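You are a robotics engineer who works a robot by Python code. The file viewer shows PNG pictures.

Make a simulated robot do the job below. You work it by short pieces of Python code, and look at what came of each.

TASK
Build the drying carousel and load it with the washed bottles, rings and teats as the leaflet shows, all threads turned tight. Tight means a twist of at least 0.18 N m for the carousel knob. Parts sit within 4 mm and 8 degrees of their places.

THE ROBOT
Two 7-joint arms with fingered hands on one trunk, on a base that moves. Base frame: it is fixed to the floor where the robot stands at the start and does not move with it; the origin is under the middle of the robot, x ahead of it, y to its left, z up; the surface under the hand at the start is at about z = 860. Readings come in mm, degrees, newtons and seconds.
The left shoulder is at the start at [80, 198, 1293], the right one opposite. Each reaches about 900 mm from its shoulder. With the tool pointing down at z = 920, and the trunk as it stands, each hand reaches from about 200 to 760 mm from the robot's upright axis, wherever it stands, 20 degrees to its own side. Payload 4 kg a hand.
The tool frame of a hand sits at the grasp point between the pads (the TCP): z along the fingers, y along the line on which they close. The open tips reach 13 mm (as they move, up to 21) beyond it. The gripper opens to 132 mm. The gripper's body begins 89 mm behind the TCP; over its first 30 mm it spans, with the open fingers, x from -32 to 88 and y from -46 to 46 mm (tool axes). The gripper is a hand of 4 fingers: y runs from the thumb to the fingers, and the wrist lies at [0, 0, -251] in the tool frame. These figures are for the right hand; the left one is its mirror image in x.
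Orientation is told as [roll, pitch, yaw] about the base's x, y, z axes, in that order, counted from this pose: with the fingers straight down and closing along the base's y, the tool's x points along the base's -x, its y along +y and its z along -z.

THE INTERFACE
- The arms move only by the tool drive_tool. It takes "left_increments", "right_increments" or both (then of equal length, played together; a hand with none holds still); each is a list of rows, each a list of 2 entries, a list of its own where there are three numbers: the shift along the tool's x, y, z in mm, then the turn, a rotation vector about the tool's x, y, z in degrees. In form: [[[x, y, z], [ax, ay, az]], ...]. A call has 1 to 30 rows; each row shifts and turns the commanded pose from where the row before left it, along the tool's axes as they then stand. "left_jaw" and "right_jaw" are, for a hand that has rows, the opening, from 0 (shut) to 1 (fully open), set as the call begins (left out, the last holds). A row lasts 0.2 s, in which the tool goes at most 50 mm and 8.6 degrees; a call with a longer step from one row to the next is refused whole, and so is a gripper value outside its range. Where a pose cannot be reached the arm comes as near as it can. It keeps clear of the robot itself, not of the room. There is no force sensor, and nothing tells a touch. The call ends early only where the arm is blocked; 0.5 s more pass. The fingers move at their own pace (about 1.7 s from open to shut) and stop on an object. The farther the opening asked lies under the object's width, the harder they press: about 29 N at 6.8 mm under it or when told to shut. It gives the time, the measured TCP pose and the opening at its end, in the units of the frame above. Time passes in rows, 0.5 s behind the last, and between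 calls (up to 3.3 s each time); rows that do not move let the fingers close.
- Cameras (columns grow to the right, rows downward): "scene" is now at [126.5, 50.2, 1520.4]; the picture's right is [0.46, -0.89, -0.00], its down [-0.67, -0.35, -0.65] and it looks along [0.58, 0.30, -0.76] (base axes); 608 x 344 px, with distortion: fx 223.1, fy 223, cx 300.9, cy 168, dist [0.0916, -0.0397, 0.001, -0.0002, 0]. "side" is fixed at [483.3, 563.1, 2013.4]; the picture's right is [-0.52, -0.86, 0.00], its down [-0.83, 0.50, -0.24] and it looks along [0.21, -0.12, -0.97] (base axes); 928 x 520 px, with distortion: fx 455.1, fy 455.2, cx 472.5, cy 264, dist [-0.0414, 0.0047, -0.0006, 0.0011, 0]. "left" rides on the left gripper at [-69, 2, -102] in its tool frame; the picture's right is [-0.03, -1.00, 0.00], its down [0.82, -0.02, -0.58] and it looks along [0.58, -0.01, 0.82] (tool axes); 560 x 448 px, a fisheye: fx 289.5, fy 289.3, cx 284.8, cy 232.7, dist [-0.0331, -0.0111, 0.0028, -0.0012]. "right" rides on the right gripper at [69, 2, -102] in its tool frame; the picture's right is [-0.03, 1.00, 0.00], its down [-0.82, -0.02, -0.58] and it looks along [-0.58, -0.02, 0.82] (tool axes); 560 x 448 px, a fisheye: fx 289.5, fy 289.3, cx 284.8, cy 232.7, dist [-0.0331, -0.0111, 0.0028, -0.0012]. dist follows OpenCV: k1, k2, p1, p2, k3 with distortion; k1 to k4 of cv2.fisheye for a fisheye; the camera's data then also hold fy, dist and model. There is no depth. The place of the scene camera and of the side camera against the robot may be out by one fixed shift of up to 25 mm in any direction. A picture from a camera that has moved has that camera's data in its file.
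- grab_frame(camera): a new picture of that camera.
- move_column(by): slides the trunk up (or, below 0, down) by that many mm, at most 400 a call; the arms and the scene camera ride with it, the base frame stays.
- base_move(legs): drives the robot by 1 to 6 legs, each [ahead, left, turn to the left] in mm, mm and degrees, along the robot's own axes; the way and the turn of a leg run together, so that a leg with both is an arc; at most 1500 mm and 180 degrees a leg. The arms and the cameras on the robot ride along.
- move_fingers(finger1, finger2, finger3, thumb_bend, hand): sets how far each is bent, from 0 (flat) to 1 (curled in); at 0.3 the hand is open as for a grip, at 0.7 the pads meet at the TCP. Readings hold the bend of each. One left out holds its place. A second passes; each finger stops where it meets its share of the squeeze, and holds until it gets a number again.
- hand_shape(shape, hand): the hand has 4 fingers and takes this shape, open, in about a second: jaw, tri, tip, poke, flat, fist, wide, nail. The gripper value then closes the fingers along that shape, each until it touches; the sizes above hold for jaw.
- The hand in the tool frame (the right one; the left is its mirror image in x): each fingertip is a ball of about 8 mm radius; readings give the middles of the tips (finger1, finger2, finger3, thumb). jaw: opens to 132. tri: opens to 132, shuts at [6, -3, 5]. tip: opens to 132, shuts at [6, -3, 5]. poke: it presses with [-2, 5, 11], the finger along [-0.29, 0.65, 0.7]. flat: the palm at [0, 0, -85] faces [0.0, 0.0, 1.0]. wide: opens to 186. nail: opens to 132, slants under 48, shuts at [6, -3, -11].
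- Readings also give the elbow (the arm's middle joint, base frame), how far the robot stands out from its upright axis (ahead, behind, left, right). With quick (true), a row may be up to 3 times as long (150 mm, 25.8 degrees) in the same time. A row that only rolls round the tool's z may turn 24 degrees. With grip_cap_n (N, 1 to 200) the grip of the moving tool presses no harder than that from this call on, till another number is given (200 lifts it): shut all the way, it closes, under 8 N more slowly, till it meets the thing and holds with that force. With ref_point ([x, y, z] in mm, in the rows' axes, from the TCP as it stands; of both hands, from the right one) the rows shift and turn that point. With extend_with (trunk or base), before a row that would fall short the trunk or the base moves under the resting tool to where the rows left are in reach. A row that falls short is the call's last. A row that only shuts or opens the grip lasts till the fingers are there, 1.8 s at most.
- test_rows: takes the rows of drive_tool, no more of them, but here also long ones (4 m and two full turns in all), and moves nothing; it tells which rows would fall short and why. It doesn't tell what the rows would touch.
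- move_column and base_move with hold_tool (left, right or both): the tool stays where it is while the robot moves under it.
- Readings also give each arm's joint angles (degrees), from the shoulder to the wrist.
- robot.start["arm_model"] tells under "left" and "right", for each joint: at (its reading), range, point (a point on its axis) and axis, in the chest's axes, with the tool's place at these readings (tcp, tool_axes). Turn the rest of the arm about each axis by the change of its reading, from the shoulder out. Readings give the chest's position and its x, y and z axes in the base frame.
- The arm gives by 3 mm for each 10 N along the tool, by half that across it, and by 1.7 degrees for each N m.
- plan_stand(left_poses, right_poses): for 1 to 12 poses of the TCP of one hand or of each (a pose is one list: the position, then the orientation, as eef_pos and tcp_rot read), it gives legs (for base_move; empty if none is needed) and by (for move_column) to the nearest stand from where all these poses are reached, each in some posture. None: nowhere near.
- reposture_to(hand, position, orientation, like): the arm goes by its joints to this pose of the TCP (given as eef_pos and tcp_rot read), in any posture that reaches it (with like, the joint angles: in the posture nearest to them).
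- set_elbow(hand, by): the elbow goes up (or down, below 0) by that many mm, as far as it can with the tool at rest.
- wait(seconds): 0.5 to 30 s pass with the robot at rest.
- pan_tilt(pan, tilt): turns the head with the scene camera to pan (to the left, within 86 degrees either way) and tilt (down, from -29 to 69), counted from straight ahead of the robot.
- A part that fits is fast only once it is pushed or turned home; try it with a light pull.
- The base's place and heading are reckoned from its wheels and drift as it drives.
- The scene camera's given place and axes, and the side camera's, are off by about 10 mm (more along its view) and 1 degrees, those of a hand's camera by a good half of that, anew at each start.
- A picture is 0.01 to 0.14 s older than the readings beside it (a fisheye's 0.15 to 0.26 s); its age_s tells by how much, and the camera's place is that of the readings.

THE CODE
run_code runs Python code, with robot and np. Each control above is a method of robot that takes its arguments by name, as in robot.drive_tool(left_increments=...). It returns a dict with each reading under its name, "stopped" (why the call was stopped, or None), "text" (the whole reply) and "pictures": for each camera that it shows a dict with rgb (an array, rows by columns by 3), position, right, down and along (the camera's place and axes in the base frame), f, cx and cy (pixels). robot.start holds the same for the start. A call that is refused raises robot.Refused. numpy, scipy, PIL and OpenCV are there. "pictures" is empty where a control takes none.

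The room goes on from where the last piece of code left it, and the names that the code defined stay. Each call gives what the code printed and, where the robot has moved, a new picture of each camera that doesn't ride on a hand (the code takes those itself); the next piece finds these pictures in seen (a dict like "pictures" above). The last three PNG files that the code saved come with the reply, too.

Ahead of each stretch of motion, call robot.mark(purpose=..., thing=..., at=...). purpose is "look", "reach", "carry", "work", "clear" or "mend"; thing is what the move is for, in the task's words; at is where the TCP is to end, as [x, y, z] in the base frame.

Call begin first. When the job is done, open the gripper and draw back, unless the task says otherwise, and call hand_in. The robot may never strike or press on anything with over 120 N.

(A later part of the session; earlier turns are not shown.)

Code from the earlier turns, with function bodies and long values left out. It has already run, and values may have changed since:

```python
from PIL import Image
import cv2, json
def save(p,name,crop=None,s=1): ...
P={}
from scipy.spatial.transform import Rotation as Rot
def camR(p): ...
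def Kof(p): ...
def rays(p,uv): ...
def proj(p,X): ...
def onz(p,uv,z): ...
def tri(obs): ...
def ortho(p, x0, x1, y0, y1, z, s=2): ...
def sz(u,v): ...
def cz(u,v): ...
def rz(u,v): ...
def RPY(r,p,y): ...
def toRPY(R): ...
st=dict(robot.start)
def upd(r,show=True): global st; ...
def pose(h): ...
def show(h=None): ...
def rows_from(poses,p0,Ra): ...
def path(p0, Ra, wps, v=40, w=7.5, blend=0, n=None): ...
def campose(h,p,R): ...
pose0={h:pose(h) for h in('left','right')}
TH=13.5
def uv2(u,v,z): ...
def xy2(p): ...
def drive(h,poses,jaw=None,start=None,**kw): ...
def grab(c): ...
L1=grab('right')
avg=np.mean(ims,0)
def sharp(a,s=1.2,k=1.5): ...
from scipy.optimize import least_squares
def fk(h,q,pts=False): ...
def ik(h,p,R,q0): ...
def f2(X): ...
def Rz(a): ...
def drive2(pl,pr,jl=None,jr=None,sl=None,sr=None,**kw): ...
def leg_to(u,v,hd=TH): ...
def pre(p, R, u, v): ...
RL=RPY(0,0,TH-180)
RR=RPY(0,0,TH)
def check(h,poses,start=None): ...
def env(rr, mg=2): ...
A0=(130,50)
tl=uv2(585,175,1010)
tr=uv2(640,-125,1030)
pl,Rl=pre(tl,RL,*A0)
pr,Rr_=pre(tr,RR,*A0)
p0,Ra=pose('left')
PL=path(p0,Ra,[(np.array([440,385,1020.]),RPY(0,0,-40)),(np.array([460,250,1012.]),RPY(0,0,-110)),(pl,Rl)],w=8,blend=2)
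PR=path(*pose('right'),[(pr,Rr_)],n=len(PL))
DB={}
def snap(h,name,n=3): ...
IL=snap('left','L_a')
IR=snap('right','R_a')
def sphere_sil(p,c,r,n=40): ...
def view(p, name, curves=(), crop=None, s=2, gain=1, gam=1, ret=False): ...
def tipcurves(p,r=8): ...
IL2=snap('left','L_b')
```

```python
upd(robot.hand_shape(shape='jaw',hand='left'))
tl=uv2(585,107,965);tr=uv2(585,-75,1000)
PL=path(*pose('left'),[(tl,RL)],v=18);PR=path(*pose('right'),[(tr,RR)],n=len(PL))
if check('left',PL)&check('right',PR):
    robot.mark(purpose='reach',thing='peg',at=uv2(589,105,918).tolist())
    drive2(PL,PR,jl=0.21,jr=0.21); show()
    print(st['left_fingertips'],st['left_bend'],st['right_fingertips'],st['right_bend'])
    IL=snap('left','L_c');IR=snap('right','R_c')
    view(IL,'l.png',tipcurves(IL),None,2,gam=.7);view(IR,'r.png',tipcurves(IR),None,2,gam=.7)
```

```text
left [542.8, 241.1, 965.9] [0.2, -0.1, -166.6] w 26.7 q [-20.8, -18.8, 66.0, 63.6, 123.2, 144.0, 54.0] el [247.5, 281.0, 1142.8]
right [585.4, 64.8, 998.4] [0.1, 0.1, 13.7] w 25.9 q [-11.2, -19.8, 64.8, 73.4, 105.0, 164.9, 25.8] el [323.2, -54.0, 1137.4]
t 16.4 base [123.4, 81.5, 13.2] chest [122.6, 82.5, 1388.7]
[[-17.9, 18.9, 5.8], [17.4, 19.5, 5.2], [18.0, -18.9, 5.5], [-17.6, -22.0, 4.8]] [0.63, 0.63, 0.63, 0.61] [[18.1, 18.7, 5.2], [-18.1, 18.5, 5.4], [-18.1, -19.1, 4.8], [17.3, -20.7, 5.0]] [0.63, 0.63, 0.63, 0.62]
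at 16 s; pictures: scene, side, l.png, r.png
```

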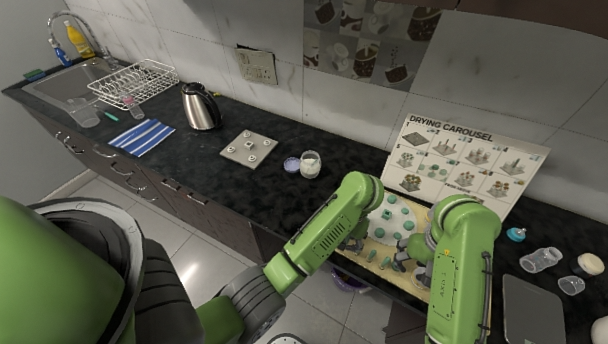

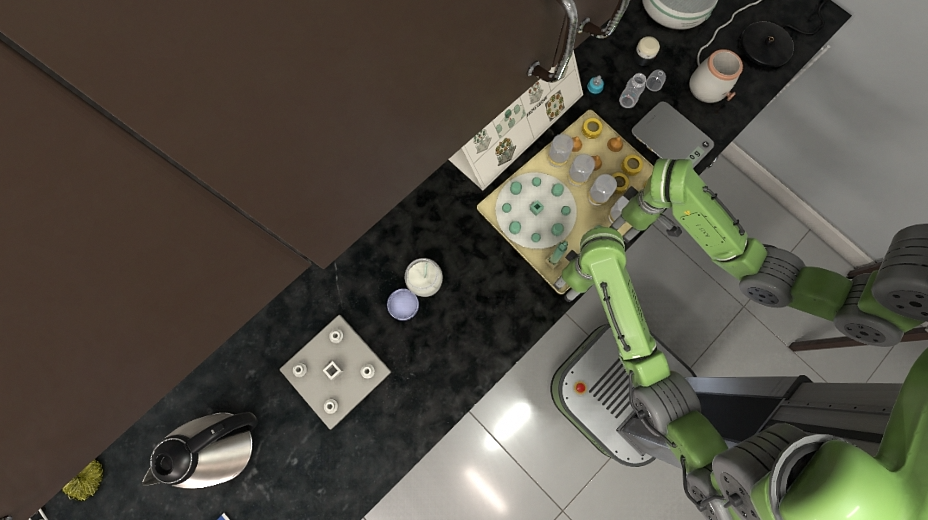

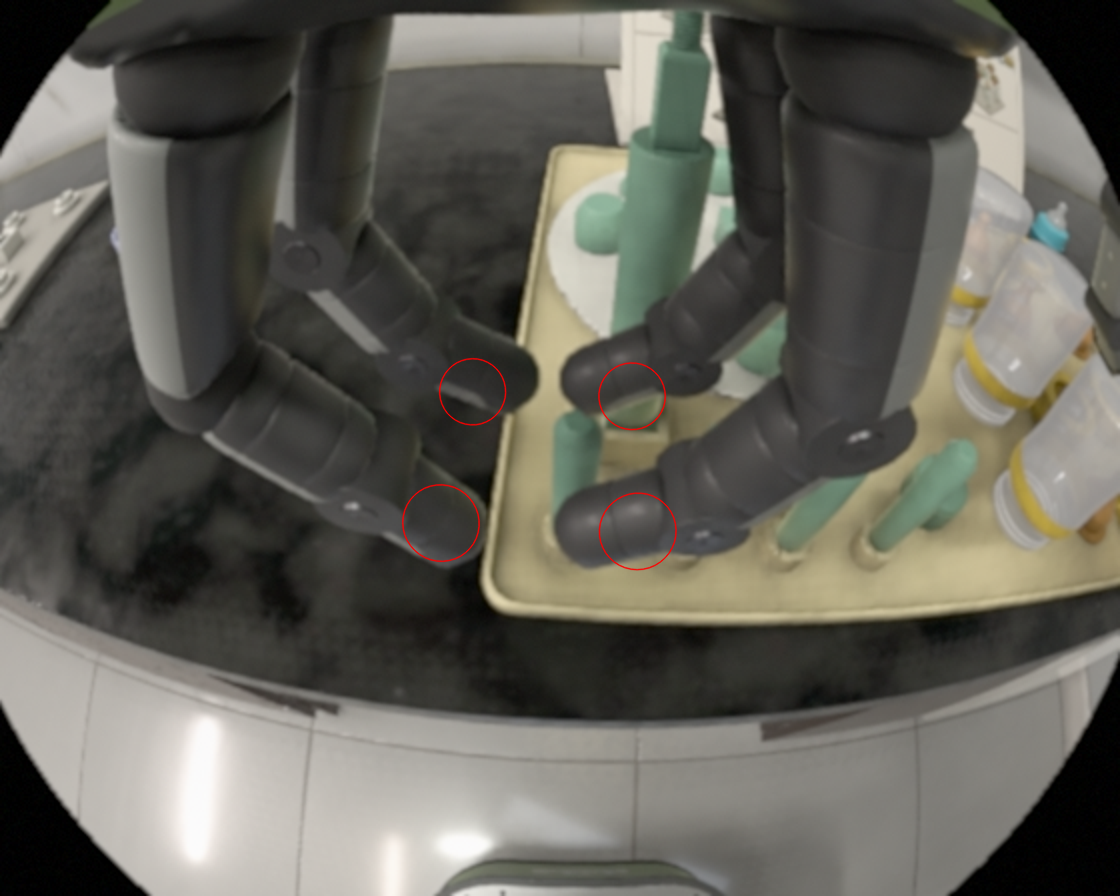

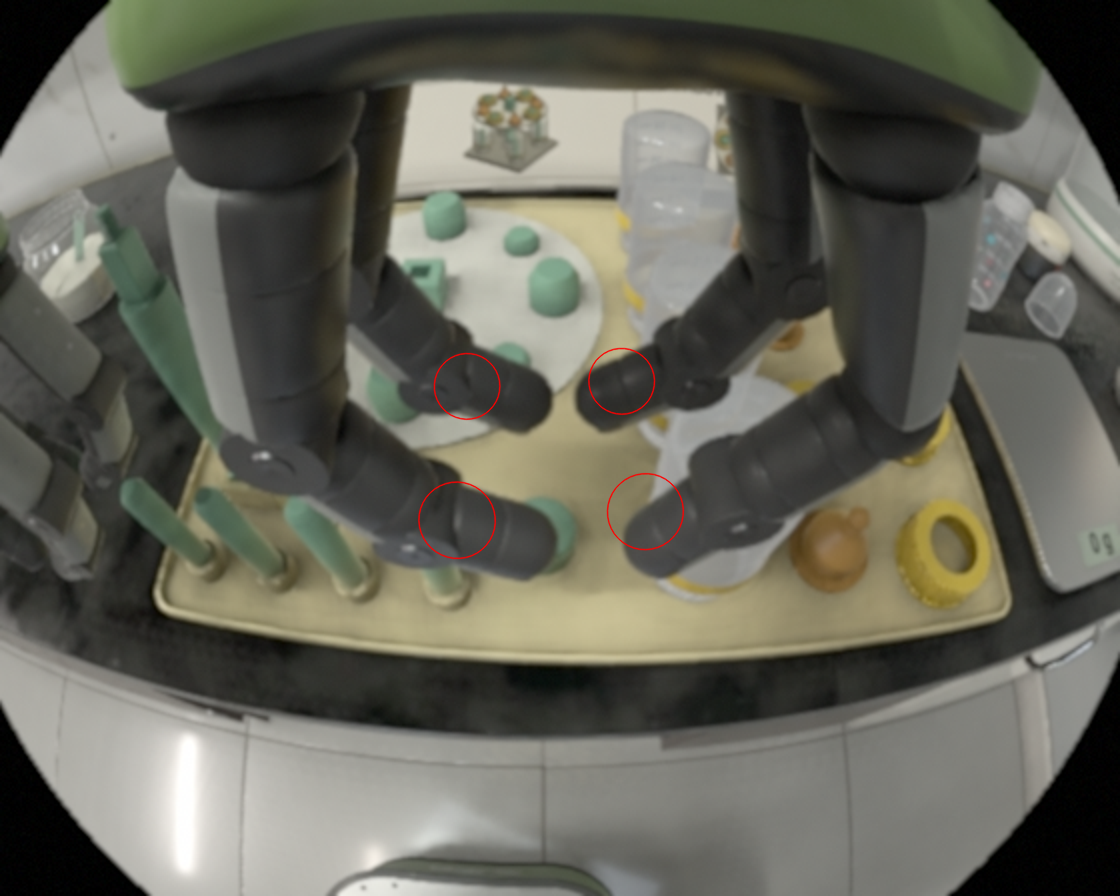

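```python
upd(robot.wait(seconds=0.5)); show()
print(st['left_fingertips'],st['left_bend'],st['right_fingertips'],st['right_bend'])
IL=snap('left','L_c');IR=snap('right','R_c')
a=view(IL,'l.png',tipcurves(IL),(130,150,430,310),4,gam=.7,ret=True);b=view(IR,'r.png',tipcurves(IR),(130,150,430,310),4,gam=.7,ret=True)
save(np.vstack([a,b]),'a.png')
```

```text
left [542.9, 241.0, 965.8] [0.2, -0.1, -166.6] w 27.6 q [-20.8, -18.7, 66.0, 63.6, 123.2, 144.0, 54.0] el [246.0, 276.1, 1145.9]
right [585.5, 64.8, 998.4] [0.1, 0.0, 13.7] w 26.7 q [-11.2, -19.8, 64.8, 73.4, 105.0, 164.9, 25.8] el [323.2, -54.0, 1137.4]
t 16.9 base [123.4, 81.5, 13.2] chest [122.6, 82.4, 1388.7]
[[-18.0, 20.9, 4.4], [18.0, 20.5, 5.4], [18.2, -22.1, 4.4], [-17.6, -22.0, 4.8]] [0.62, 0.62, 0.62, 0.61] [[18.0, 22.4, 4.9], [-17.8, 21.9, 5.0], [-18.3, -21.6, 5.3], [17.9, -21.6, 4.8]] [0.62, 0.62, 0.62, 0.62]
at 17 s; pictures: scene, side, a.png
```

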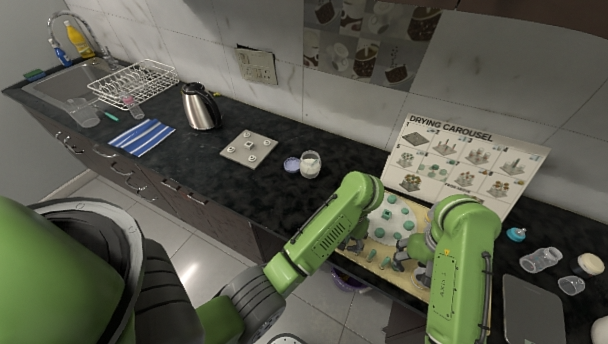

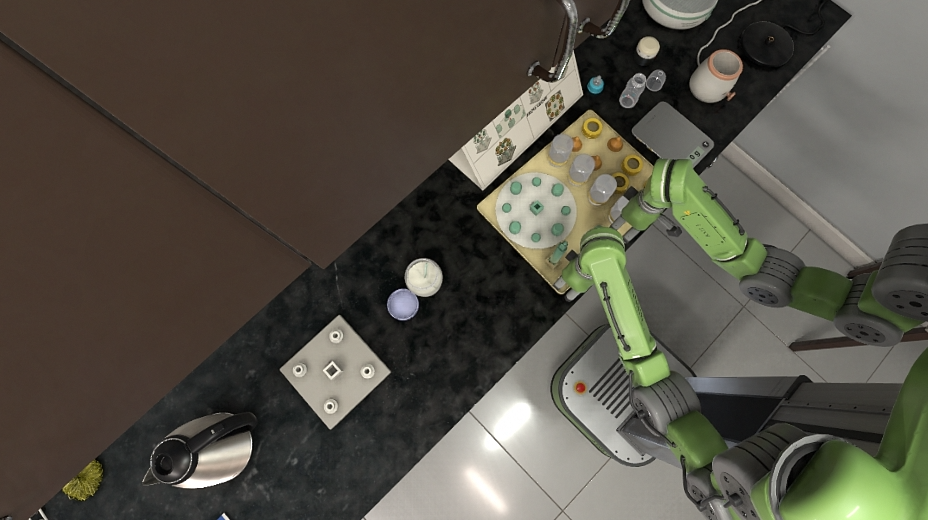

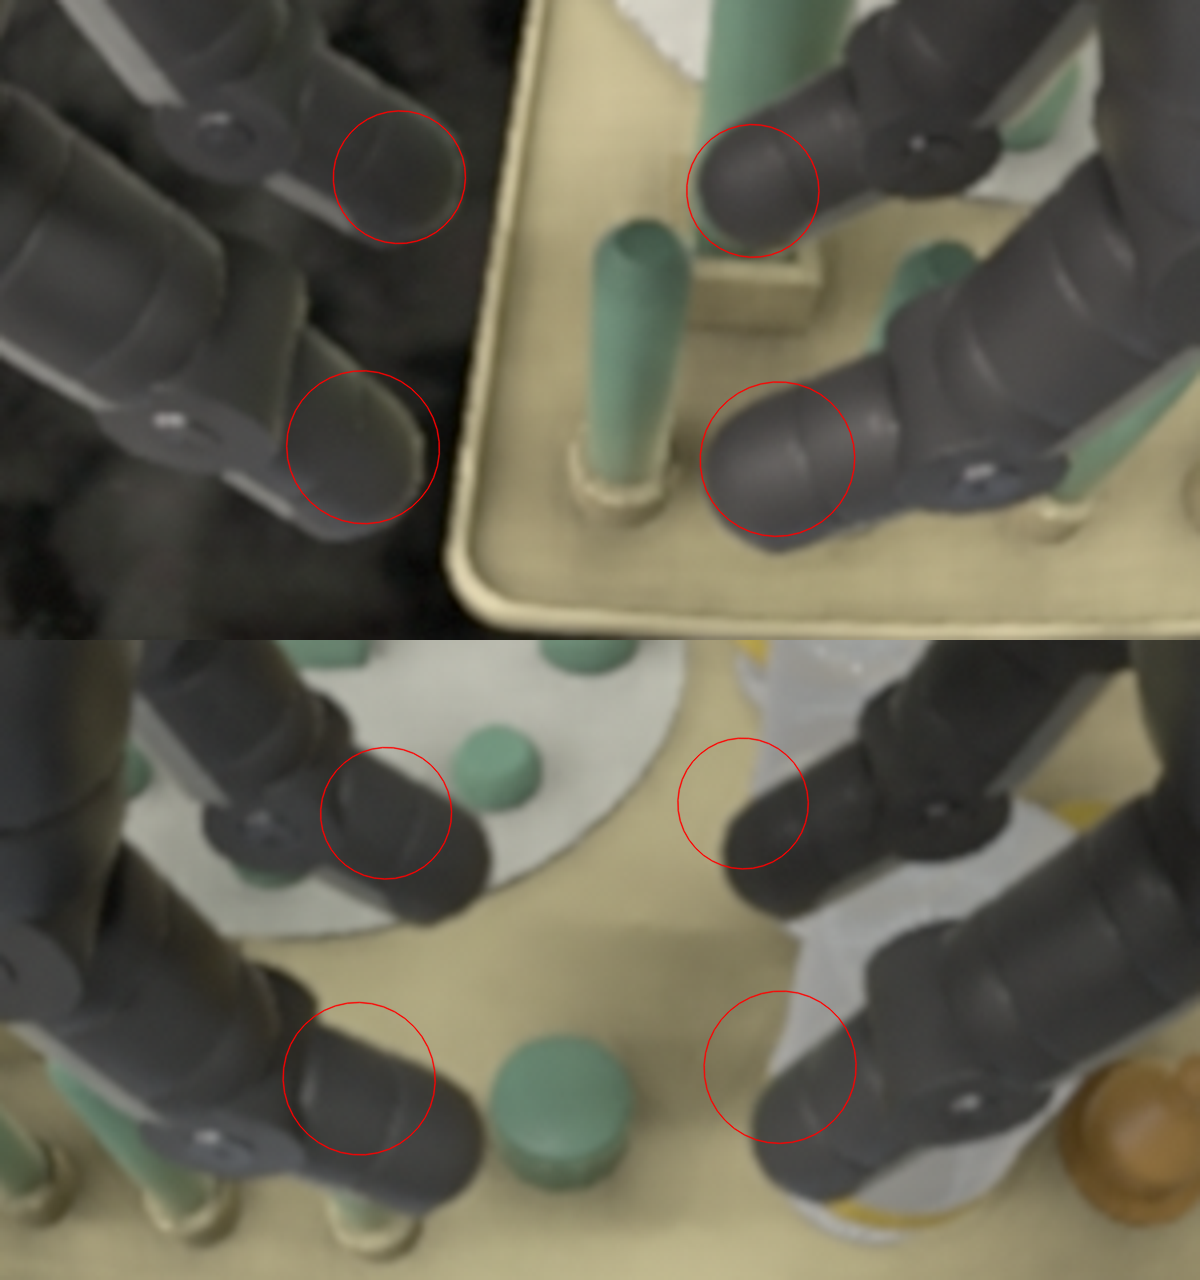

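```python
for k,p in DB.items(): print(k,p['tR'].T@(p['position']-p['tp']), np.round(Rot.from_matrix(p['tR'].T@camR(p)).as_euler('xyz',degrees=True),2).tolist(),p['position'])
from scipy.ndimage import map_coordinates, gaussian_filter
def up2raw(x,y,s=2,o=(0,0)): return np.array([559-(o[0]+(x+.5)/s-.5),447-(o[1]+(y+.5)/s-.5)])
CAL={'left':np.zeros(6),'right':np.zeros(6)}
def cal(p,c=None,e=None):
    # corrected camera: c = mount correction (camera axes), e = small world-frame error of this view
    c=CAL[p['h']] if c is None else c
    q=dict(p); R=camR(p); pos=p['position']+R@c[:3]; R=R@Rot.from_rotvec(c[3:],degrees=True).as_matrix()
    if e is not None:
        M=Rot.from_rotvec(e[3:],degrees=True).as_matrix(); pos=p['tp']+M@(pos-p['tp'])+e[:3]; R=M@R
    q['position']=pos;q['right'],q['down'],q['along']=R.T; return q
def crays(p,uv): return rays(p,uv)@camR(p)   # camera-frame rays
def samp(im,uv): 
    uv=np.asarray(uv); return map_coordinates(im,[uv[...,1],uv[...,0]],order=1,mode='nearest')
def sampc(p,uv): return np.stack([samp(p['rgb'][...,k],uv) for k in range(3)],-1)
def green(rgb): return (rgb[...,1]-rgb[...,0])/(rgb[...,1]+20)
for k in('L_c','R_c'):
    p=DB[k]
print(sampc(DB['L_c'],np.array([up2raw(640,350,4,(130,150)),up2raw(540,380,4,(130,150)),up2raw(780,460,4,(130,150)),up2raw(690,30,4,(130,150))])))
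print(sampc(DB['R_c'],np.array([up2raw(560,440,4,(130,150)),up2raw(600,330,4,(130,150)),up2raw(420,490,4,(130,150)),up2raw(560,60,4,(130,150))])))
a=view(DB['R_a'],'',(),(10,290,250,390),5,ret=True);b=view(DB['R_a'],'',(),(110,135,350,295),5,ret=True)
save(np.vstack([b,a]),'a.png')
```

```text
L_a [ -68.9    2.6 -102.6] [-35.29, 0.02, -91.55] [ 466.   286.  1114.2]
R_a [  69.2    2.3 -101.3] [-35.3, 0.06, 91.42] [ 588.2   11.3 1133.8]
L_b [ -67.8    1.  -102.4] [-35.22, 0.01, -91.5] [ 465.8  286.1 1113.9]
L_c [ -69.     1.7 -102.6] [-35.26, -0.05, -91.47] [ 476.3  223.8 1068.5]
R_c [  71.4    0.7 -102.4] [-35.21, 0.11, 91.56] [ 516.    48.4 1100.8]
[[ 59.3  81.8  63.7]
 [139.8 127.3  84.8]
 [ 68.1  64.9  62.7]
 [194.1 190.5 174.2]]
[[ 66.6  94.7  73.8]
 [115.4 107.1  72.1]
 [ 36.1  36.7  35.2]
 [156.5 157.3 142.8]]
at 17 s; pictures: a.png
```

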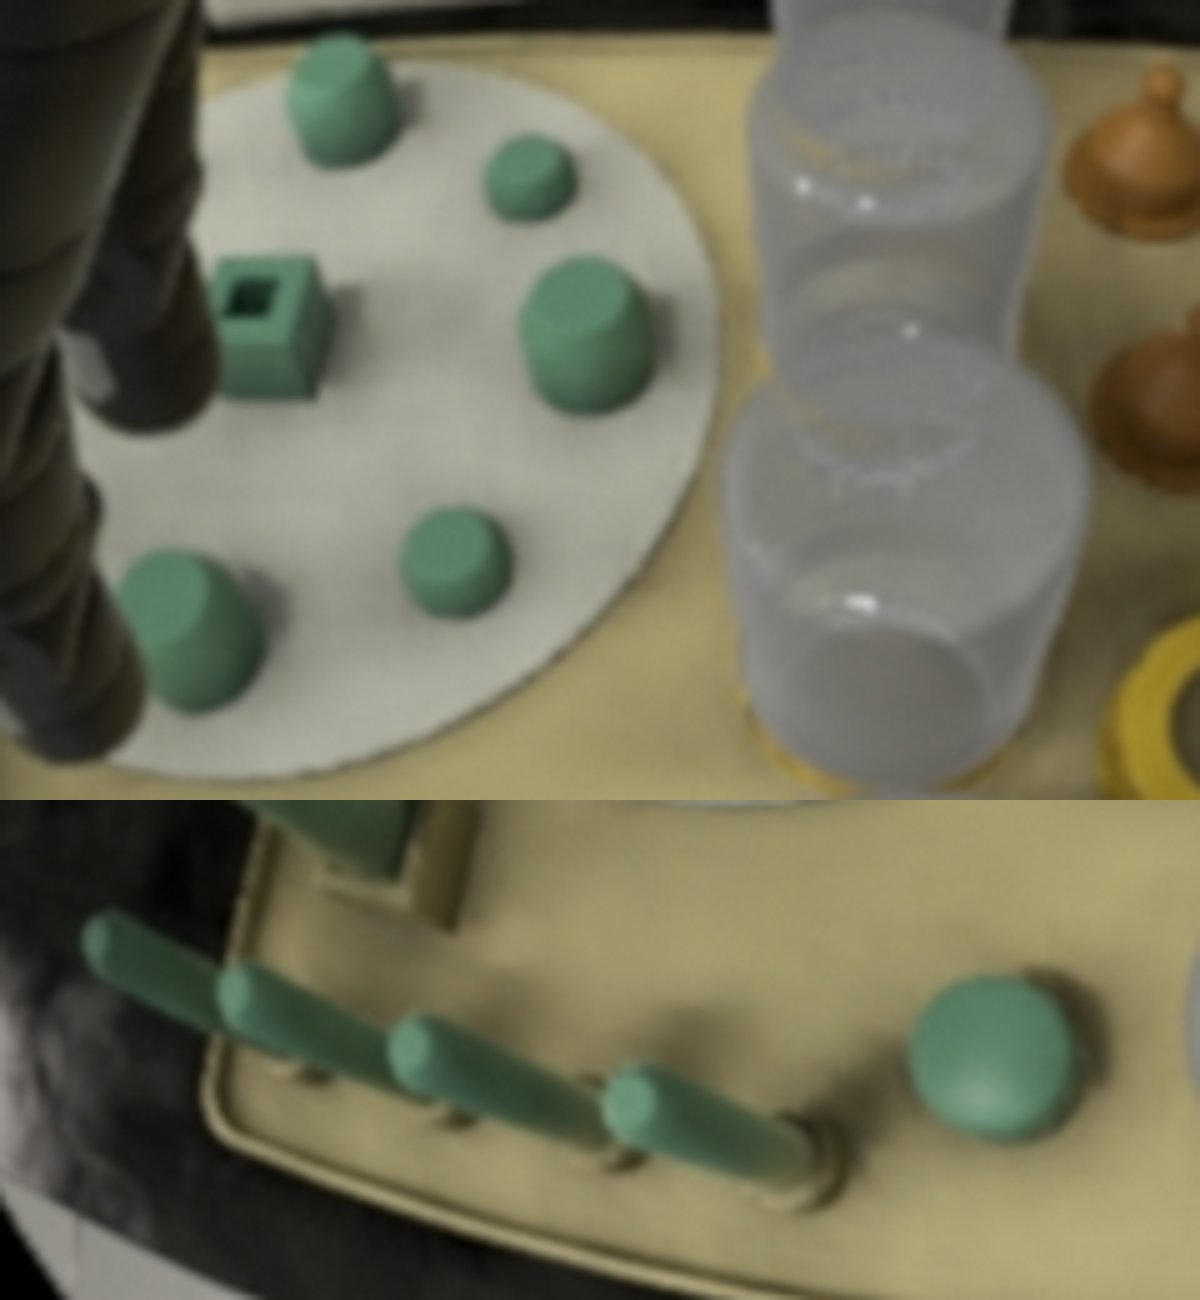

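```python
for k,p,ps in(('R_0',P['right'],pose0['right']),('R_1',L1,(np.array([819.7,51.2,1105.7]),RPY(.4,-44.1,13.1)))):
    q=dict(p);q['rgb']=p['rgb'].astype(np.float32);q['h']='right';q['tp'],q['tR']=ps;DB[k]=q
DB['R_1']['rgb']=avg.astype(np.float32)
ob=[]
def add(k,d,s=2,o=(0,0),raw=False):
    for n,(x,y) in d.items(): ob.append((k,n,rz(x,y) if raw else up2raw(x,y,s,o)))
add('R_a',dict(Lf=(332,62),Sfr=(527,160),Lr=(583,293),Snr=(449,545),Ln=(166,590)),5,(110,135))
add('R_a',dict(p1=(98,143),p2=(235,195),p3=(412,252),p4=(632,305),kn=(987,256)),5,(10,290))
add('R_c',dict(Snr=(495,120),kn=(561,453)),4,(130,150))
add('R_c',dict(Lf=(441,206),Sfr=(520,236),Lr=(553,274),p1=(131,489),p2=(206,496)))
add('R_0',dict(p1=(1010,177),p2=(947,171),p3=(877,171),p4=(795,175),kn=(686,213),Snr=(741,372),Lr=(713,466),Sfr=(746,516),Ln=(832,325)),raw=True)
add('R_1',dict(Lf=(320,915),Sfl=(220,934)),2.2)
add('L_b',dict(p1=(760,522),p4=(1012,522),Ll=(700,285),Sfl=(724,250),Lf=(796,229),Snl=(748,372)))
add('L_c',dict(p1=(642,243),p2=(942,262)),4,(130,150)); add('L_c',dict(p4=(962,451),Ll=(598,208)))
# fingertips (tool frame, nominal) and their pixel centres
tipobs={'left':[([18,-21.8,5],up2raw(400,180,4,(130,150))),([18,21.8,5],up2raw(757,185,4,(130,150))),([-18,-21.8,5],up2raw(350,455,4,(130,150))),([-18,21.8,5],up2raw(778,468,4,(130,150)))],
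'right':[([-18,21.8,5],up2raw(432,218,4,(130,150))),([-18,-21.8,5],up2raw(783,212,4,(130,150))),([18,21.8,5],up2raw(415,492,4,(130,150))),([18,-21.8,5],up2raw(825,484,4,(130,150)))]}
tipobs['right']+=[([-18,74,5],up2raw(300,172,3,(40,150))),([-18,-74,5],up2raw(1140,158,3,(40,150))),([18,74,5],up2raw(250,366,3,(40,150))),([18,-74,5],up2raw(1199,342,3,(40,150)))]
tipobs['left']+=[([18,74,5],up2raw(842,402)),([-18,74,5],up2raw(877,532)),([18,-74,5],up2raw(260,388)),([-18,-74,5],up2raw(214,514))]
# nominal mounts (mean over the views)
MNT={}
for h in('left','right'):
    ks=[k for k in DB if DB[k]['h']==h]
    MNT[h]=(np.array([69. if h=='right' else -69.,2,-102]),Rot.from_matrix([DB[k]['tR'].T@camR(DB[k]) for k in ks]).mean().as_matrix())
def toolcam(h,c=None):
    q=dict(DB['L_a']);q['h']=h;q['position']=MNT[h][0];q['right'],q['down'],q['along']=MNT[h][1].T
    return cal(q,c)
def toolof(p):
    R=camR(p)@MNT[p['h']][1].T; return p['position']-R@MNT[p['h']][0],R
def post(dc,ang,r,z): 
    a=np.radians(ang); return np.array([dc[0]+r*np.cos(a),dc[1]+r*np.sin(a),z])
views=['R_0','R_1','R_a','R_c','L_b','L_c']
def unpack(x):
    g=dict(cl=x[:6],cr=x[6:12],dc=x[12:14],da=x[14],rL=x[15],rS=x[16],zL=x[17],zS=x[18],pg=x[19:27].reshape(4,2),zp=x[27],kn=x[28:31],b=x[31:34],e=x[34:34+6*len(views)].reshape(-1,6))
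    X={n:post(g['dc'],g['da']+a,g['rL'],g['zL']) for n,a in dict(Lf=0,Ll=90,Ln=180,Lr=270).items()}
    X.update({n:post(g['dc'],g['da']+a,g['rS'],g['zS']) for n,a in dict(Sfl=45,Snl=135,Snr=225,Sfr=315).items()})
    for i in range(4): X['p%d'%(i+1)]=np.r_[g['pg'][i],g['zp']]
    X['kn']=g['kn']; return g,X
def camof(k,g):
    p=DB[k]; q=cal(p,g['cl'] if p['h']=='left' else g['cr'],g['e'][views.index(k)])
    if k in('R_0','R_1'):
        M=Rz(g['b'][2]); q['position']=M@q['position']+np.r_[g['b'][:2],0]
        for a in('right','down','along'): q[a]=M@q[a]
    return q
def res(x):
    g,X=unpack(x); cs={k:camof(k,g) for k in views}
    r=[(proj(cs[k],X[n])[0]-uv)/0.7 for k,n,uv in ob]
    for h in tipobs:
        q=toolcam(h,g['cl'] if h=='left' else g['cr'])
        r+=[(proj(q,t)[0]-uv)/1.2 for t,uv in tipobs[h]]
    pr=np.array([5,5,5,.7,.7,.7])
    r+=[g['cl']/pr,g['cr']/pr,g['b']/[5,5,.4],(g['e']/[.4,.4,.4,.1,.1,.1]).ravel()]
    return np.concatenate(r)
x0=np.r_[np.zeros(12),767,192,11.5,80,78,890,877,567,245,576,203,584,162,592,121,927,625,86,880,np.zeros(3),np.zeros(6*len(views))]
s=least_squares(res,x0,loss='soft_l1'); g,X=unpack(s.x); xs1=s.x
np.set_printoptions(precision=2)
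for k,v in g.items(): print(k,v)
print(s.cost,len(s.fun)); print([(k,n,np.round(s.fun[2*i:2*i+2]*.7,1).tolist()) for i,(k,n,uv) in enumerate(ob) if abs(s.fun[2*i:2*i+2]).max()>1.3])
print(s.fun[2*len(ob):2*len(ob)+32]*1.2)
```

```text
cl [-1.19  0.3   4.14 -0.04  0.21 -0.32]
cr [ 3.13  2.68 -1.7  -0.69  0.29  0.04]
dc [763.07 187.64]
da 10.65833724743273
rL 81.07720625708107
rS 80.59112848880291
zL 890.2441032726603
zS 877.3725139438325
pg [[567.42 238.28]
 [575.27 197.25]
 [582.23 155.92]
 [590.03 115.78]]
zp 940.6655604059828
kn [620.84  80.64 886.06]
b [-0.83 -0.06 -0.16]
e [[ 0.02  0.14  0.47  0.1  -0.08  0.02]
 [-0.02 -0.14 -0.1  -0.05  0.01 -0.  ]
 [ 0.25 -0.05 -1.17 -0.11  0.09 -0.11]
 [ 0.04  0.33  0.31  0.05 -0.05  0.01]
 [ 0.12 -0.    0.11 -0.   -0.01  0.06]
 [-0.94 -0.24 -0.2  -0.01  0.01 -0.03]]
47.709675390534464 159
[('R_a', 'Lf', [0.0, -1.5]), ('R_a', 'Lr', [-0.3, -1.4]), ('R_a', 'Ln', [0.6, -3.2]), ('R_a', 'p4', [0.3, 0.9]), ('R_0', 'p2', [1.3, 0.7]), ('R_0', 'Lr', [0.1, 1.8]), ('R_0', 'Ln', [2.2, 3.8]), ('R_1', 'Lf', [-0.9, -1.4]), ('L_b', 'Lf', [1.2, 0.7])]
[ 2.81  0.61 -1.4  -0.54  1.17 -0.44 -0.97 -0.63  0.9   0.1   0.92  0.86 -0.19  0.61 -1.41  1.91  0.75 -1.13 -1.12 -0.75  0.46 -0.93 -0.76  0.03
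  0.11 -1.11  0.23  0.14 -0.42  1.17 -0.19  1.75]
at 17 s; pictures: none, as the robot has not moved
```

```python
from scipy.spatial import ConvexHull
def circ(c,r,z,n=48):
    t=np.linspace(0,2*np.pi,n); return np.c_[c[0]+r*np.cos(t),c[1]+r*np.sin(t),np.full(n,z)]
def solid_pts(c,prof,n=48,dz=6):
    out=[]
    for (z0,r0),(z1,r1) in zip(prof[:-1],prof[1:]):
        for t in np.linspace(0,1,max(2,int(abs(z1-z0)/dz)+1)): out.append(circ(c,r0+t*(r1-r0),z0+t*(z1-z0),n))
    return np.vstack(out)
def outline(q,c,prof,step=2.0,M=None):
    # silhouette of a convex solid of revolution: hull taken in a gnomonic plane; returns 3D pts, pixels, outward normals
    X=solid_pts(c,prof) if len(prof)>1 else circ(c,prof[0][1],prof[0][0],120)
    if M is not None: X=M(X)
    return hull_outline(q,X,step)
def hull_outline(q,X,step=2.0):
    d=X-q['position']; m=d.mean(0); m/=np.linalg.norm(m); a=np.cross(m,[.1,.9,.3]);a/=np.linalg.norm(a);b=np.cross(m,a)
    H=X[ConvexHull(np.c_[d@a,d@b]/(d@m)[:,None]).vertices]; H=np.vstack([H,H[:1]])
    H=np.vstack([np.linspace(H[i],H[i+1],8,endpoint=False) for i in range(len(H)-1)]+[H[:1]])
    uv=proj(q,H); L=np.r_[0,np.cumsum(np.linalg.norm(np.diff(uv,axis=0),axis=1))]
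    s=np.arange(0,L[-1],step); I=lambda A,s:np.stack([np.interp(s%L[-1],L,A[:,k]) for k in range(A.shape[1])],1)
    u=I(uv,s); t=I(uv,s+1)-I(uv,s-1); t/=np.linalg.norm(t,axis=1)[:,None]; n=np.c_[t[:,1],-t[:,0]]
    if ((u-u.mean(0))*n).sum()<0: n=-n
    return I(H,s),u,n
def isgreen(c): return green(c)>0.1
def isdark(c): return (c.max(-1)<95)&(abs(green(c))<0.1)&((c[...,0]-c[...,2])<18)
def edges(p,u,n,ins,outs,R=4,minc=15):
    ts=np.linspace(-R,R,int(8*R+1)); pr=sampc(p,u[:,None,:]+ts[None,:,None]*n[:,None,:])
    ci=pr[:,:3].mean(1);co=pr[:,-3:].mean(1); d=co-ci; D=np.linalg.norm(d,axis=1)
    f=((pr-ci[:,None])*d[:,None]).sum(-1)/np.maximum(D**2,1e-6)[:,None]
    gr=np.gradient(gaussian_filter(f,(0,2),mode='nearest'),axis=1); j=gr.argmax(1); jj=np.clip(j,1,len(ts)-2); i=np.arange(len(u))
    a,b,c=gr[i,jj-1],gr[i,jj],gr[i,jj+1]; off=np.clip(.5*(a-c)/np.minimum(a-2*b+c,-1e-9),-1,1)
    t=ts[jj]+off*(ts[1]-ts[0])
    H,W=p['rgb'].shape[:2]
    ok=ins(ci)&outs(co)&(D>minc)&(abs(t)<R-1)&(u[:,0]>6)&(u[:,0]<W-6)&(u[:,1]>6)&(u[:,1]<H-6)
    return u+t[:,None]*n,ok
def sdist(o,d,c,prof):
    # signed horizontal gap between rays and a solid of revolution, scaled to a true distance
    best=np.full(len(d),1e9); nb=np.zeros((len(d),2))
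    k=d[:,:2]/d[:,2:3]; o2=o[:2]-o[2]*k-np.asarray(c[:2])
    segs=list(zip(prof[:-1],prof[1:])) or [(prof[0],prof[0])]
    for (z0,r0),(z1,r1) in segs:
        m=(r1-r0)/(z1-z0) if z1!=z0 else 0
        kk=np.maximum(np.linalg.norm(k,axis=1),1e-6); zc=-(o2*k).sum(1)/kk**2; h=np.linalg.norm(o2+zc[:,None]*k,axis=1)
        w=np.clip(m/kk,-.9999,.9999); z=np.clip(zc+h*w/np.sqrt(1-w*w)/kk,min(z0,z1),max(z0,z1))
        v=o2+z[:,None]*k; rho=np.linalg.norm(v,axis=1); e=rho-(r0+m*(z-z0))
        b=e<best; best[b]=e[b]; nb[b]=(v/np.maximum(rho,1e-9)[:,None])[b]
    return best/np.sqrt(1+(nb*k).sum(1)**2)
notgreen_bright=lambda c:(green(c)<0.04)&~isdark(c)
# model
sh0=dict(zd=866.,Lr=13.,Lr2=9.5,Lh=8.,Sr=10.,Sr2=7.5,Sh=4.,pr=6.,pr2=3.5,ph=4.,kr=15.5,kr2=13,kh=3,kz=864.,Dr=104.)
def objs(g,X,sh):
    O={}
    for n in X:
        if n[0] in'LS': t=n[0]; O[n]=(X[n],[(sh['zd'],sh[t+'r']),(X[n][2]-sh[t+'h'],sh[t+'r']),(X[n][2],sh[t+'r2'])])
        elif n[0]=='p': O[n]=(X[n],[(880,sh['pr']),(X[n][2]-sh['ph'],sh['pr']),(X[n][2],sh['pr2'])])
    O['kn']=(X['kn'],[(sh['kz'],sh['kr']),(X['kn'][2]-sh['kh'],sh['kr']),(X['kn'][2],sh['kr2'])])
    O['disc']=(g['dc'],[(sh['zd'],sh['Dr'])]); return O
shk=list(sh0); NX=len(xs1); xx=np.r_[xs1,[sh0[k] for k in shk]]
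white=lambda c:(abs(c[...,0]-c[...,2])<0.16*c[...,0])&(c[...,0]>100)&(abs(green(c))<.04)
yellow=lambda c:((c[...,0]-c[...,2])>0.22*c[...,0])&(c[...,0]>90)
def collect(xx,R):
    g,X=unpack(xx[:NX]); O=objs(g,X,dict(zip(shk,xx[NX:]))); E=[]
    for k in views:
        q=camof(k,g)
        for n,(c,prof) in O.items():
            X3,u,nn=outline(q,c,prof,step=2.5 if n!='disc' else 5)
            if n=='disc':
                m,ok=edges(DB[k],u,nn,white,yellow,R); ok&=((X3[:,:2]-c[:2])@(c[:2]-q['position'][:2]))>-0.3*104*np.linalg.norm(c[:2]-q['position'][:2])
            else: m,ok=edges(DB[k],u,nn,isgreen,notgreen_bright,R)
            if n[0]=='p': ok&=X3[:,2]>895
            if ok.sum()>5: E.append((k,n,crays(DB[k],m[ok]),m[ok],np.linalg.norm(X3.mean(0)-q['position'])/289))
    return E
def res2(x,E):
    g,X=unpack(x[:NX]); O=objs(g,X,dict(zip(shk,x[NX:]))); cs={k:camof(k,g) for k in views}; Rs={k:camR(cs[k]) for k in views}
    r=[sdist(cs[k]['position'],d@Rs[k].T,*O[n])/s/0.5 for k,n,d,m,s in E]
    r1=res(x[:NX]); r1[:2*len(ob)]*=.3
    return np.concatenate(r+[r1,(x[NX:]-[sh0[k] for k in shk])/3])
for R in(5,4,3.5):
    E=collect(xx,R); s=least_squares(res2,xx,args=(E,),loss='cauchy',f_scale=1.5,max_nfev=25); xx=s.x
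    ne=sum(len(e[2]) for e in E); print(ne,np.median(abs(s.fun[:ne]))*.5)
g,X=unpack(xx[:NX]); SH=dict(zip(shk,xx[NX:]))
for k,v in g.items(): print(k,v)
print({k:round(v,1) for k,v in SH.items()})
O=objs(g,X,SH)
ims=[]
for k,cr in(('R_a',(20,130,320,380)),('L_c',(240,70,540,320))):
    q=camof(k,g); ims.append(view(q,'',[outline(q,*o,step=1)[0] for o in O.values()],cr,2.5,ret=True))
save(np.hstack(ims),'a.png')
```

```text
1020 0.15204874724189166
1266 0.14472230979075718
1293 0.14788528345137378
cl [-1.36  0.6   4.38  0.12  0.26 -0.3 ]
cr [ 3.41  3.52 -1.58 -0.32  0.2  -0.13]
dc [760.41 186.01]
da 10.57282326919714
rL 79.30548650500317
rS 79.32705385612515
zL 895.3690498156363
zS 880.782806662612
pg [[566.08 237.76]
 [573.76 196.9 ]
 [581.44 156.09]
 [589.25 115.2 ]]
zp 942.5328235032252
kn [620.79  81.2  885.23]
b [-1.26  0.97 -0.2 ]
e [[ 0.06  0.3  -0.24 -0.01 -0.06 -0.03]
 [-0.07 -0.29  0.05 -0.09  0.01  0.06]
 [-0.01 -0.03  0.04  0.02  0.04 -0.01]
 [ 0.45  1.47  0.26  0.01 -0.02 -0.06]
 [ 0.02 -1.74 -0.07 -0.01  0.01  0.08]
 [-0.76 -0.01 -0.09 -0.   -0.01 -0.05]]
{'zd': np.float64(870.0), 'Lr': np.float64(15.3), 'Lr2': np.float64(11.0), 'Lh': np.float64(8.4), 'Sr': np.float64(12.2), 'Sr2': np.float64(9.6), 'Sh': np.float64(4.4), 'pr': np.float64(6.6), 'pr2': np.float64(4.5), 'ph': np.float64(3.7), 'kr': np.float64(15.1), 'kr2': np.float64(13.0), 'kh': np.float64(2.3), 'kz': np.float64(865.2), 'Dr': np.float64(108.5)}
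at 17 s; pictures: a.png
```

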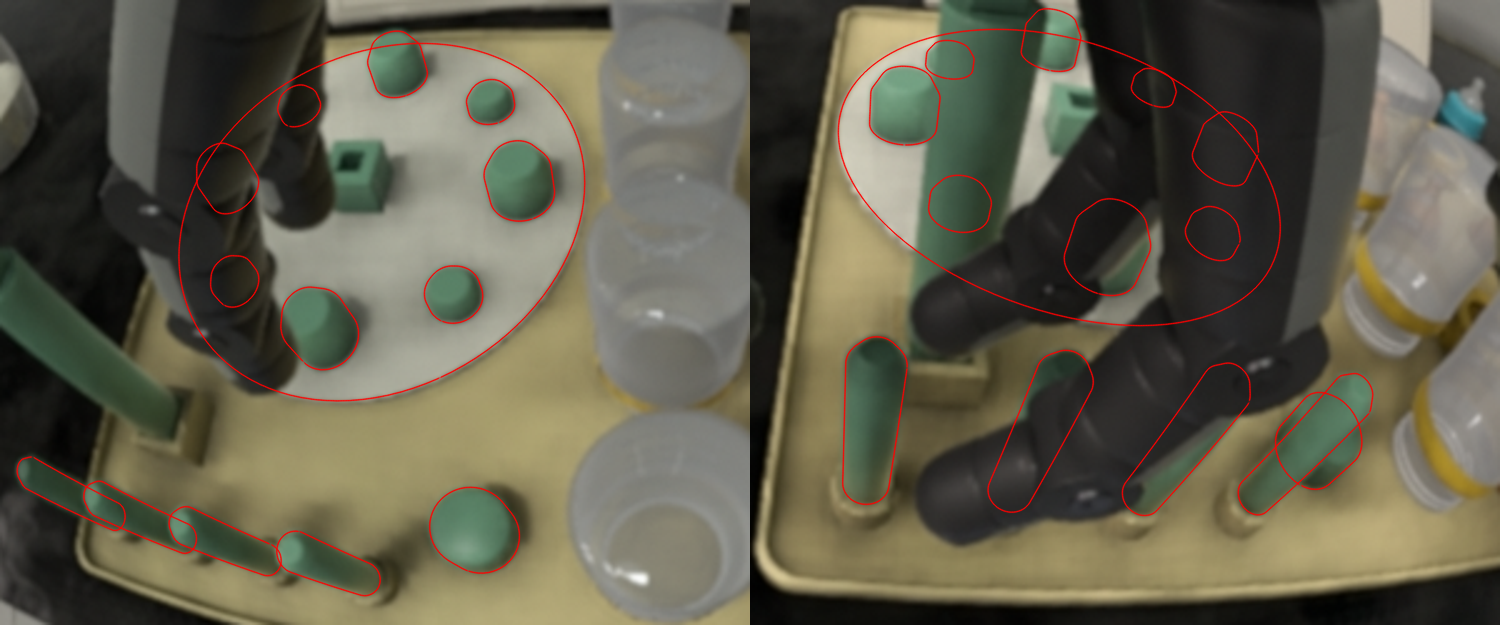

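```python
CAL['left']=g['cl'].copy();CAL['right']=g['cr'].copy()
PEG=g['pg'].copy(); ZP=g['zp']; DISC=(g['dc'].copy(),g['da']); KNOB=g['kn'].copy()
def HR(h,head): return RPY(0,0,head if h=='right' else head-180)   # head: where the side opposite the camera points
def fw(head): a=np.radians(head); return np.array([np.cos(a),np.sin(a),0])
def snap(h,name,n=3):
    rs=[robot.grab_frame(camera=h) for _ in range(n)]
    p=dict(rs[-1]['pictures'][h]); p['rgb']=np.mean([r['pictures'][h]['rgb'].astype(np.float32) for r in rs],0)
    p['h']=h; tp,tR=pose(h); cp,cR=toolof(p)
    p['raw']=(tp,tR,cp,cR)
    if np.linalg.norm(tp-cp)>4: print('pose mismatch',tp,cp); tp=cp; tR=cR
    p['tp']=(tp+cp)/2; p['tR']=Rot.from_matrix([tR,cR]).mean().as_matrix()
    p['position']=p['tp']+p['tR']@MNT[h][0]; p['right'],p['down'],p['along']=(p['tR']@MNT[h][1]).T
    p['tips']=np.array(st[h+'_fingertips']); p['base']=list(st['robot x, y, heading']); p['w']=st[h+'_grip_width']
    DB[name]=p; return cal(p)
def est(h):
    p=robot.grab_frame(camera=h)['pictures'][h]; p['h']=h; cp,cR=toolof(p); tp,tR=pose(h)
    return (tp+cp)/2,Rot.from_matrix([tR,cR]).mean().as_matrix()
hd=TH-35; R=HR('left',hd); t=np.r_[PEG[0],ZP-10]-18*fw(hd)
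s0=est('left')
PL=path(*s0,[(t+[0,0,27],R),(t,R)],v=12,w=7)
if check('left',PL,s0):
    robot.mark(purpose='reach',thing='peg',at=t.tolist())
    drive('left',PL,start=s0); show('left'); print(t,st['left_fingertips'])
    q=snap('left','L_d')
    view(q,'l.png',tipcurves(q)+[outline(q,*O[n],step=1)[0] for n in('p1','p2')],(130,110,430,330),3.5,gam=.7)
```

```text
left [549.5, 244.5, 934.5] [-0.3, 0.0, 158.8] w 27.6 q [-20.6, -17.7, 63.8, 59.4, 130.6, 133.2, 26.7] el [248.1, 279.9, 1136.3]
t 19.0 base [123.4, 81.5, 13.2] chest [122.8, 82.4, 1388.7]
[549.33 244.36 932.53] [[-18.0, 20.9, 4.4], [18.0, 20.5, 5.4], [18.2, -22.1, 4.4], [-17.6, -22.0, 4.8]]
at 19 s; pictures: scene, side, l.png
```

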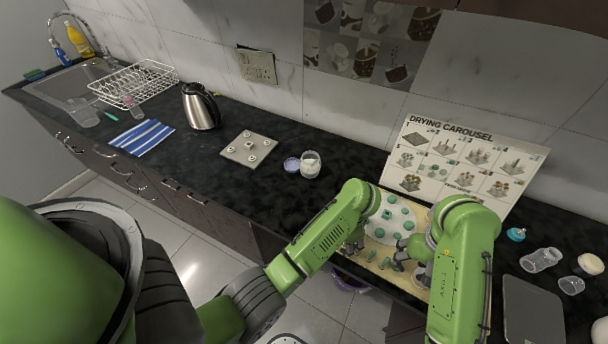

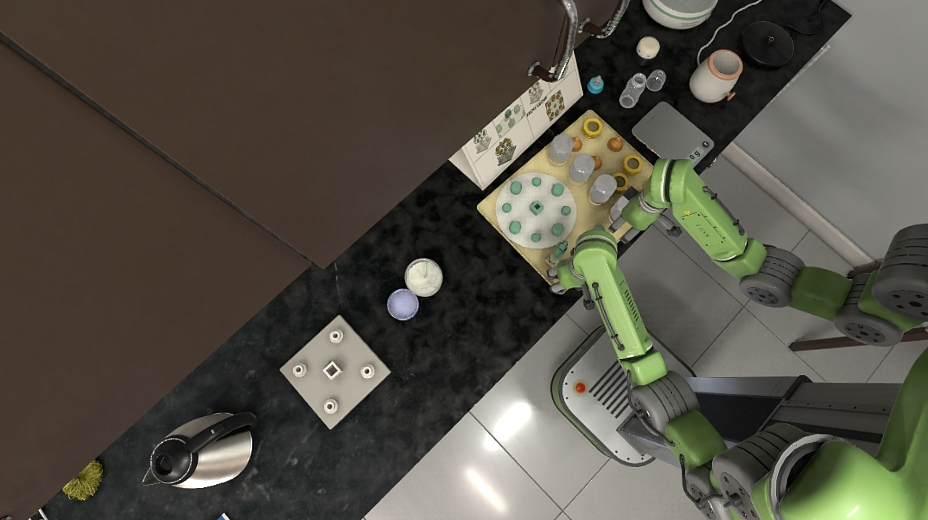

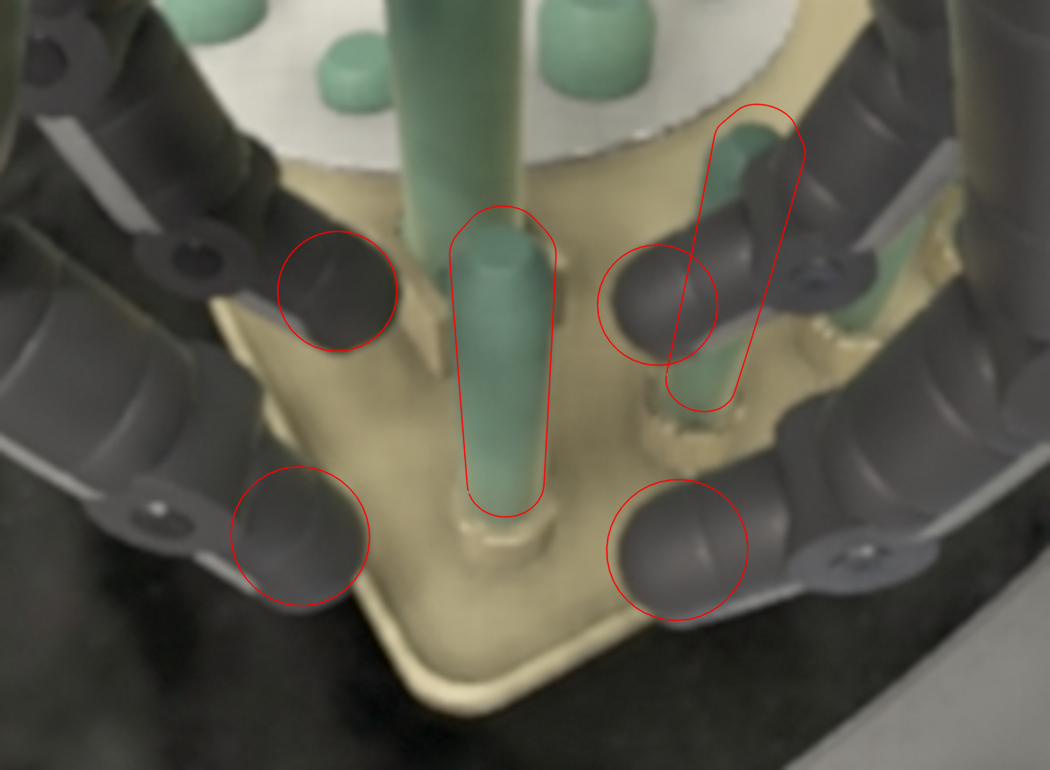

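```python
for k in views:
    p=DB[k]
    if 'raw' not in p:
        tp,tR=p['tp'],p['tR']; cp,cR=toolof(p); p['raw']=(tp,tR,cp,cR); h=p['h']
        p['tp']=(tp+cp)/2; p['tR']=Rot.from_matrix([tR,cR]).mean().as_matrix()
        p['position']=p['tp']+p['tR']@MNT[h][0]; p['right'],p['down'],p['along']=(p['tR']@MNT[h][1]).T
print(DB['L_d']['raw'][0],DB['L_d']['raw'][2])
add('L_d',dict(p1=(496,243),p2=(748,145),Snl=(362,52)),3.5,(130,110))
def addview(k):
    global xx,NX
    views.append(k); xx=np.r_[xx[:NX],np.zeros(6),xx[NX:]]; NX+=6
addview('L_d')
def res(x):
    g,X=unpack(x); cs={k:camof(k,g) for k in views}
    r=[(proj(cs[k],X[n])[0]-uv)/0.7 for k,n,uv in ob]
    for h in tipobs:
        q=toolcam(h,g['cl'] if h=='left' else g['cr'])
        r+=[(proj(q,t)[0]-uv)/1.2 for t,uv in tipobs[h]]
    pr=np.array([5,5,5,.7,.7,.7])
    r+=[g['cl']/pr,g['cr']/pr,g['b']/[5,5,.4],(g['e']/[.6,.6,.6,.12,.12,.12]).ravel()]
    return np.concatenate(r)
def lsq_mixed(f,x,ne,**kw):
    def ff(x):
        r=f(x); e=r[:ne]; return np.r_[np.sign(e)*1.5*np.sqrt(np.log1p((e/1.5)**2))*.5,r[ne:]]
    return least_squares(ff,x,**kw)
def runBA(Rs=(7,4,3.5)):
    global xx,g,X,SH,O
    for R in Rs:
        E=collect(xx,R); ne=sum(len(e[2]) for e in E)
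        s=lsq_mixed(lambda x:res2(x,E),xx,ne,max_nfev=20); xx=s.x
    print(ne,np.median(abs(s.fun[:ne])))
    g,X=unpack(xx[:NX]); SH=dict(zip(shk,xx[NX:])); O=objs(g,X,SH)
    for k,v in g.items(): print(k,v)
    print({k:round(float(v),1) for k,v in SH.items()})
runBA()
q=camof('L_d',g)
print('peg in tool',q['tR'].T@(X['p1']-q['tp']-g['e'][-1][:3]))
view(q,'l.png',[outline(q,*O[n],step=1)[0] for n in O],(130,50,430,330),3,gam=.7)
```

```text
[549.5 244.5 934.5] [550.95 243.47 932.9 ]
1569 0.1496086928210577
cl [-1.23  0.81  4.08  0.14  0.28 -0.3 ]
cr [ 3.57  3.58 -1.47 -0.26  0.11 -0.14]
dc [762.45 186.39]
da 10.563842962421095
rL 79.86142613258124
rS 79.83797058015296
zL 892.5198132372434
zS 878.3208016337812
pg [[566.69 238.27]
 [574.34 197.34]
 [582.12 156.18]
 [589.88 115.07]]
zp 940.7202374949218
kn [621.65  80.83 883.2 ]
b [-0.33 -0.06 -0.16]
e [[ 0.13  0.15  0.11  0.01 -0.07 -0.04]
 [-0.14 -0.15 -0.12 -0.06  0.01  0.04]
 [ 0.46 -0.23 -0.34 -0.03 -0.01  0.01]
 [-0.3   0.2   0.06  0.03  0.04 -0.05]
 [ 0.25 -0.29 -0.4   0.01  0.07  0.08]
 [-0.67  0.31 -0.79  0.01  0.06 -0.03]
 [ 0.26  0.01  1.45 -0.09 -0.08  0.  ]]
{'zd': 867.4, 'Lr': 15.4, 'Lr2': 11.5, 'Lh': 8.1, 'Sr': 12.3, 'Sr2': 9.7, 'Sh': 4.5, 'pr': 6.7, 'pr2': 4.7, 'ph': 3.6, 'kr': 15.2, 'kr2': 13.1, 'kh': 2.3, 'kz': 863.2, 'Dr': 109.3}
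peg in tool [17.18 -0.57 -5.57]
at 19 s; pictures: l.png
```

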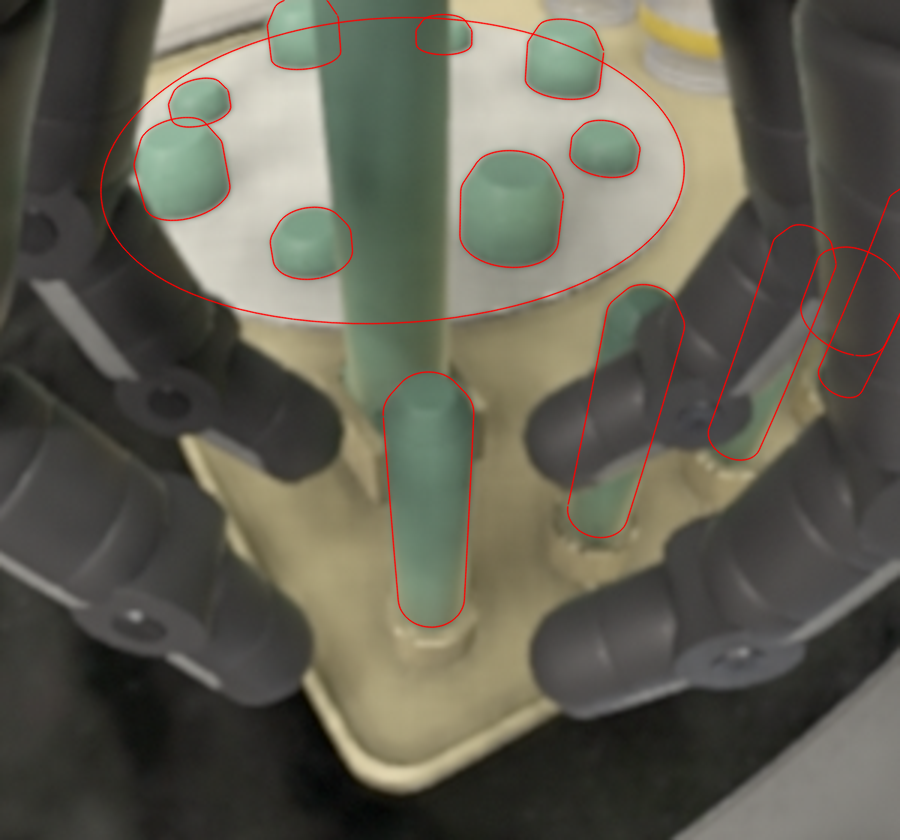

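```python
CAL['left']=g['cl'].copy();CAL['right']=g['cr'].copy()
PEG=g['pg'].copy(); ZP=g['zp']; DISC=(g['dc'].copy(),g['da']); KNOB=g['kn'].copy()
r=upd(robot.move_fingers(finger2=0.72,finger3=0.72,hand='left')); print(st['left_fingertips'],st['left_bend'],st['left_grip_width'])
q=snap('left','L_e'); q2=snap('right','R_e')
qq=dict(camof('L_d',g)); qq['rgb']=q['rgb']
a=view(qq,'',[outline(qq,*O['p1'],step=1)[0]],(190,150,360,290),4,gam=.7,ret=True)
b=view(q2,'',(),(0,180,170,320),4,gam=.7,ret=True)
save(np.hstack([a,b]),'a.png')
```

```text
[[-18.0, 20.9, 4.4], [18.4, 13.2, 5.5], [18.1, -12.7, 6.3], [-17.6, -22.0, 4.8]] [0.62, 0.67, 0.67, 0.61] 28.8
at 20 s; pictures: scene, side, a.png
```

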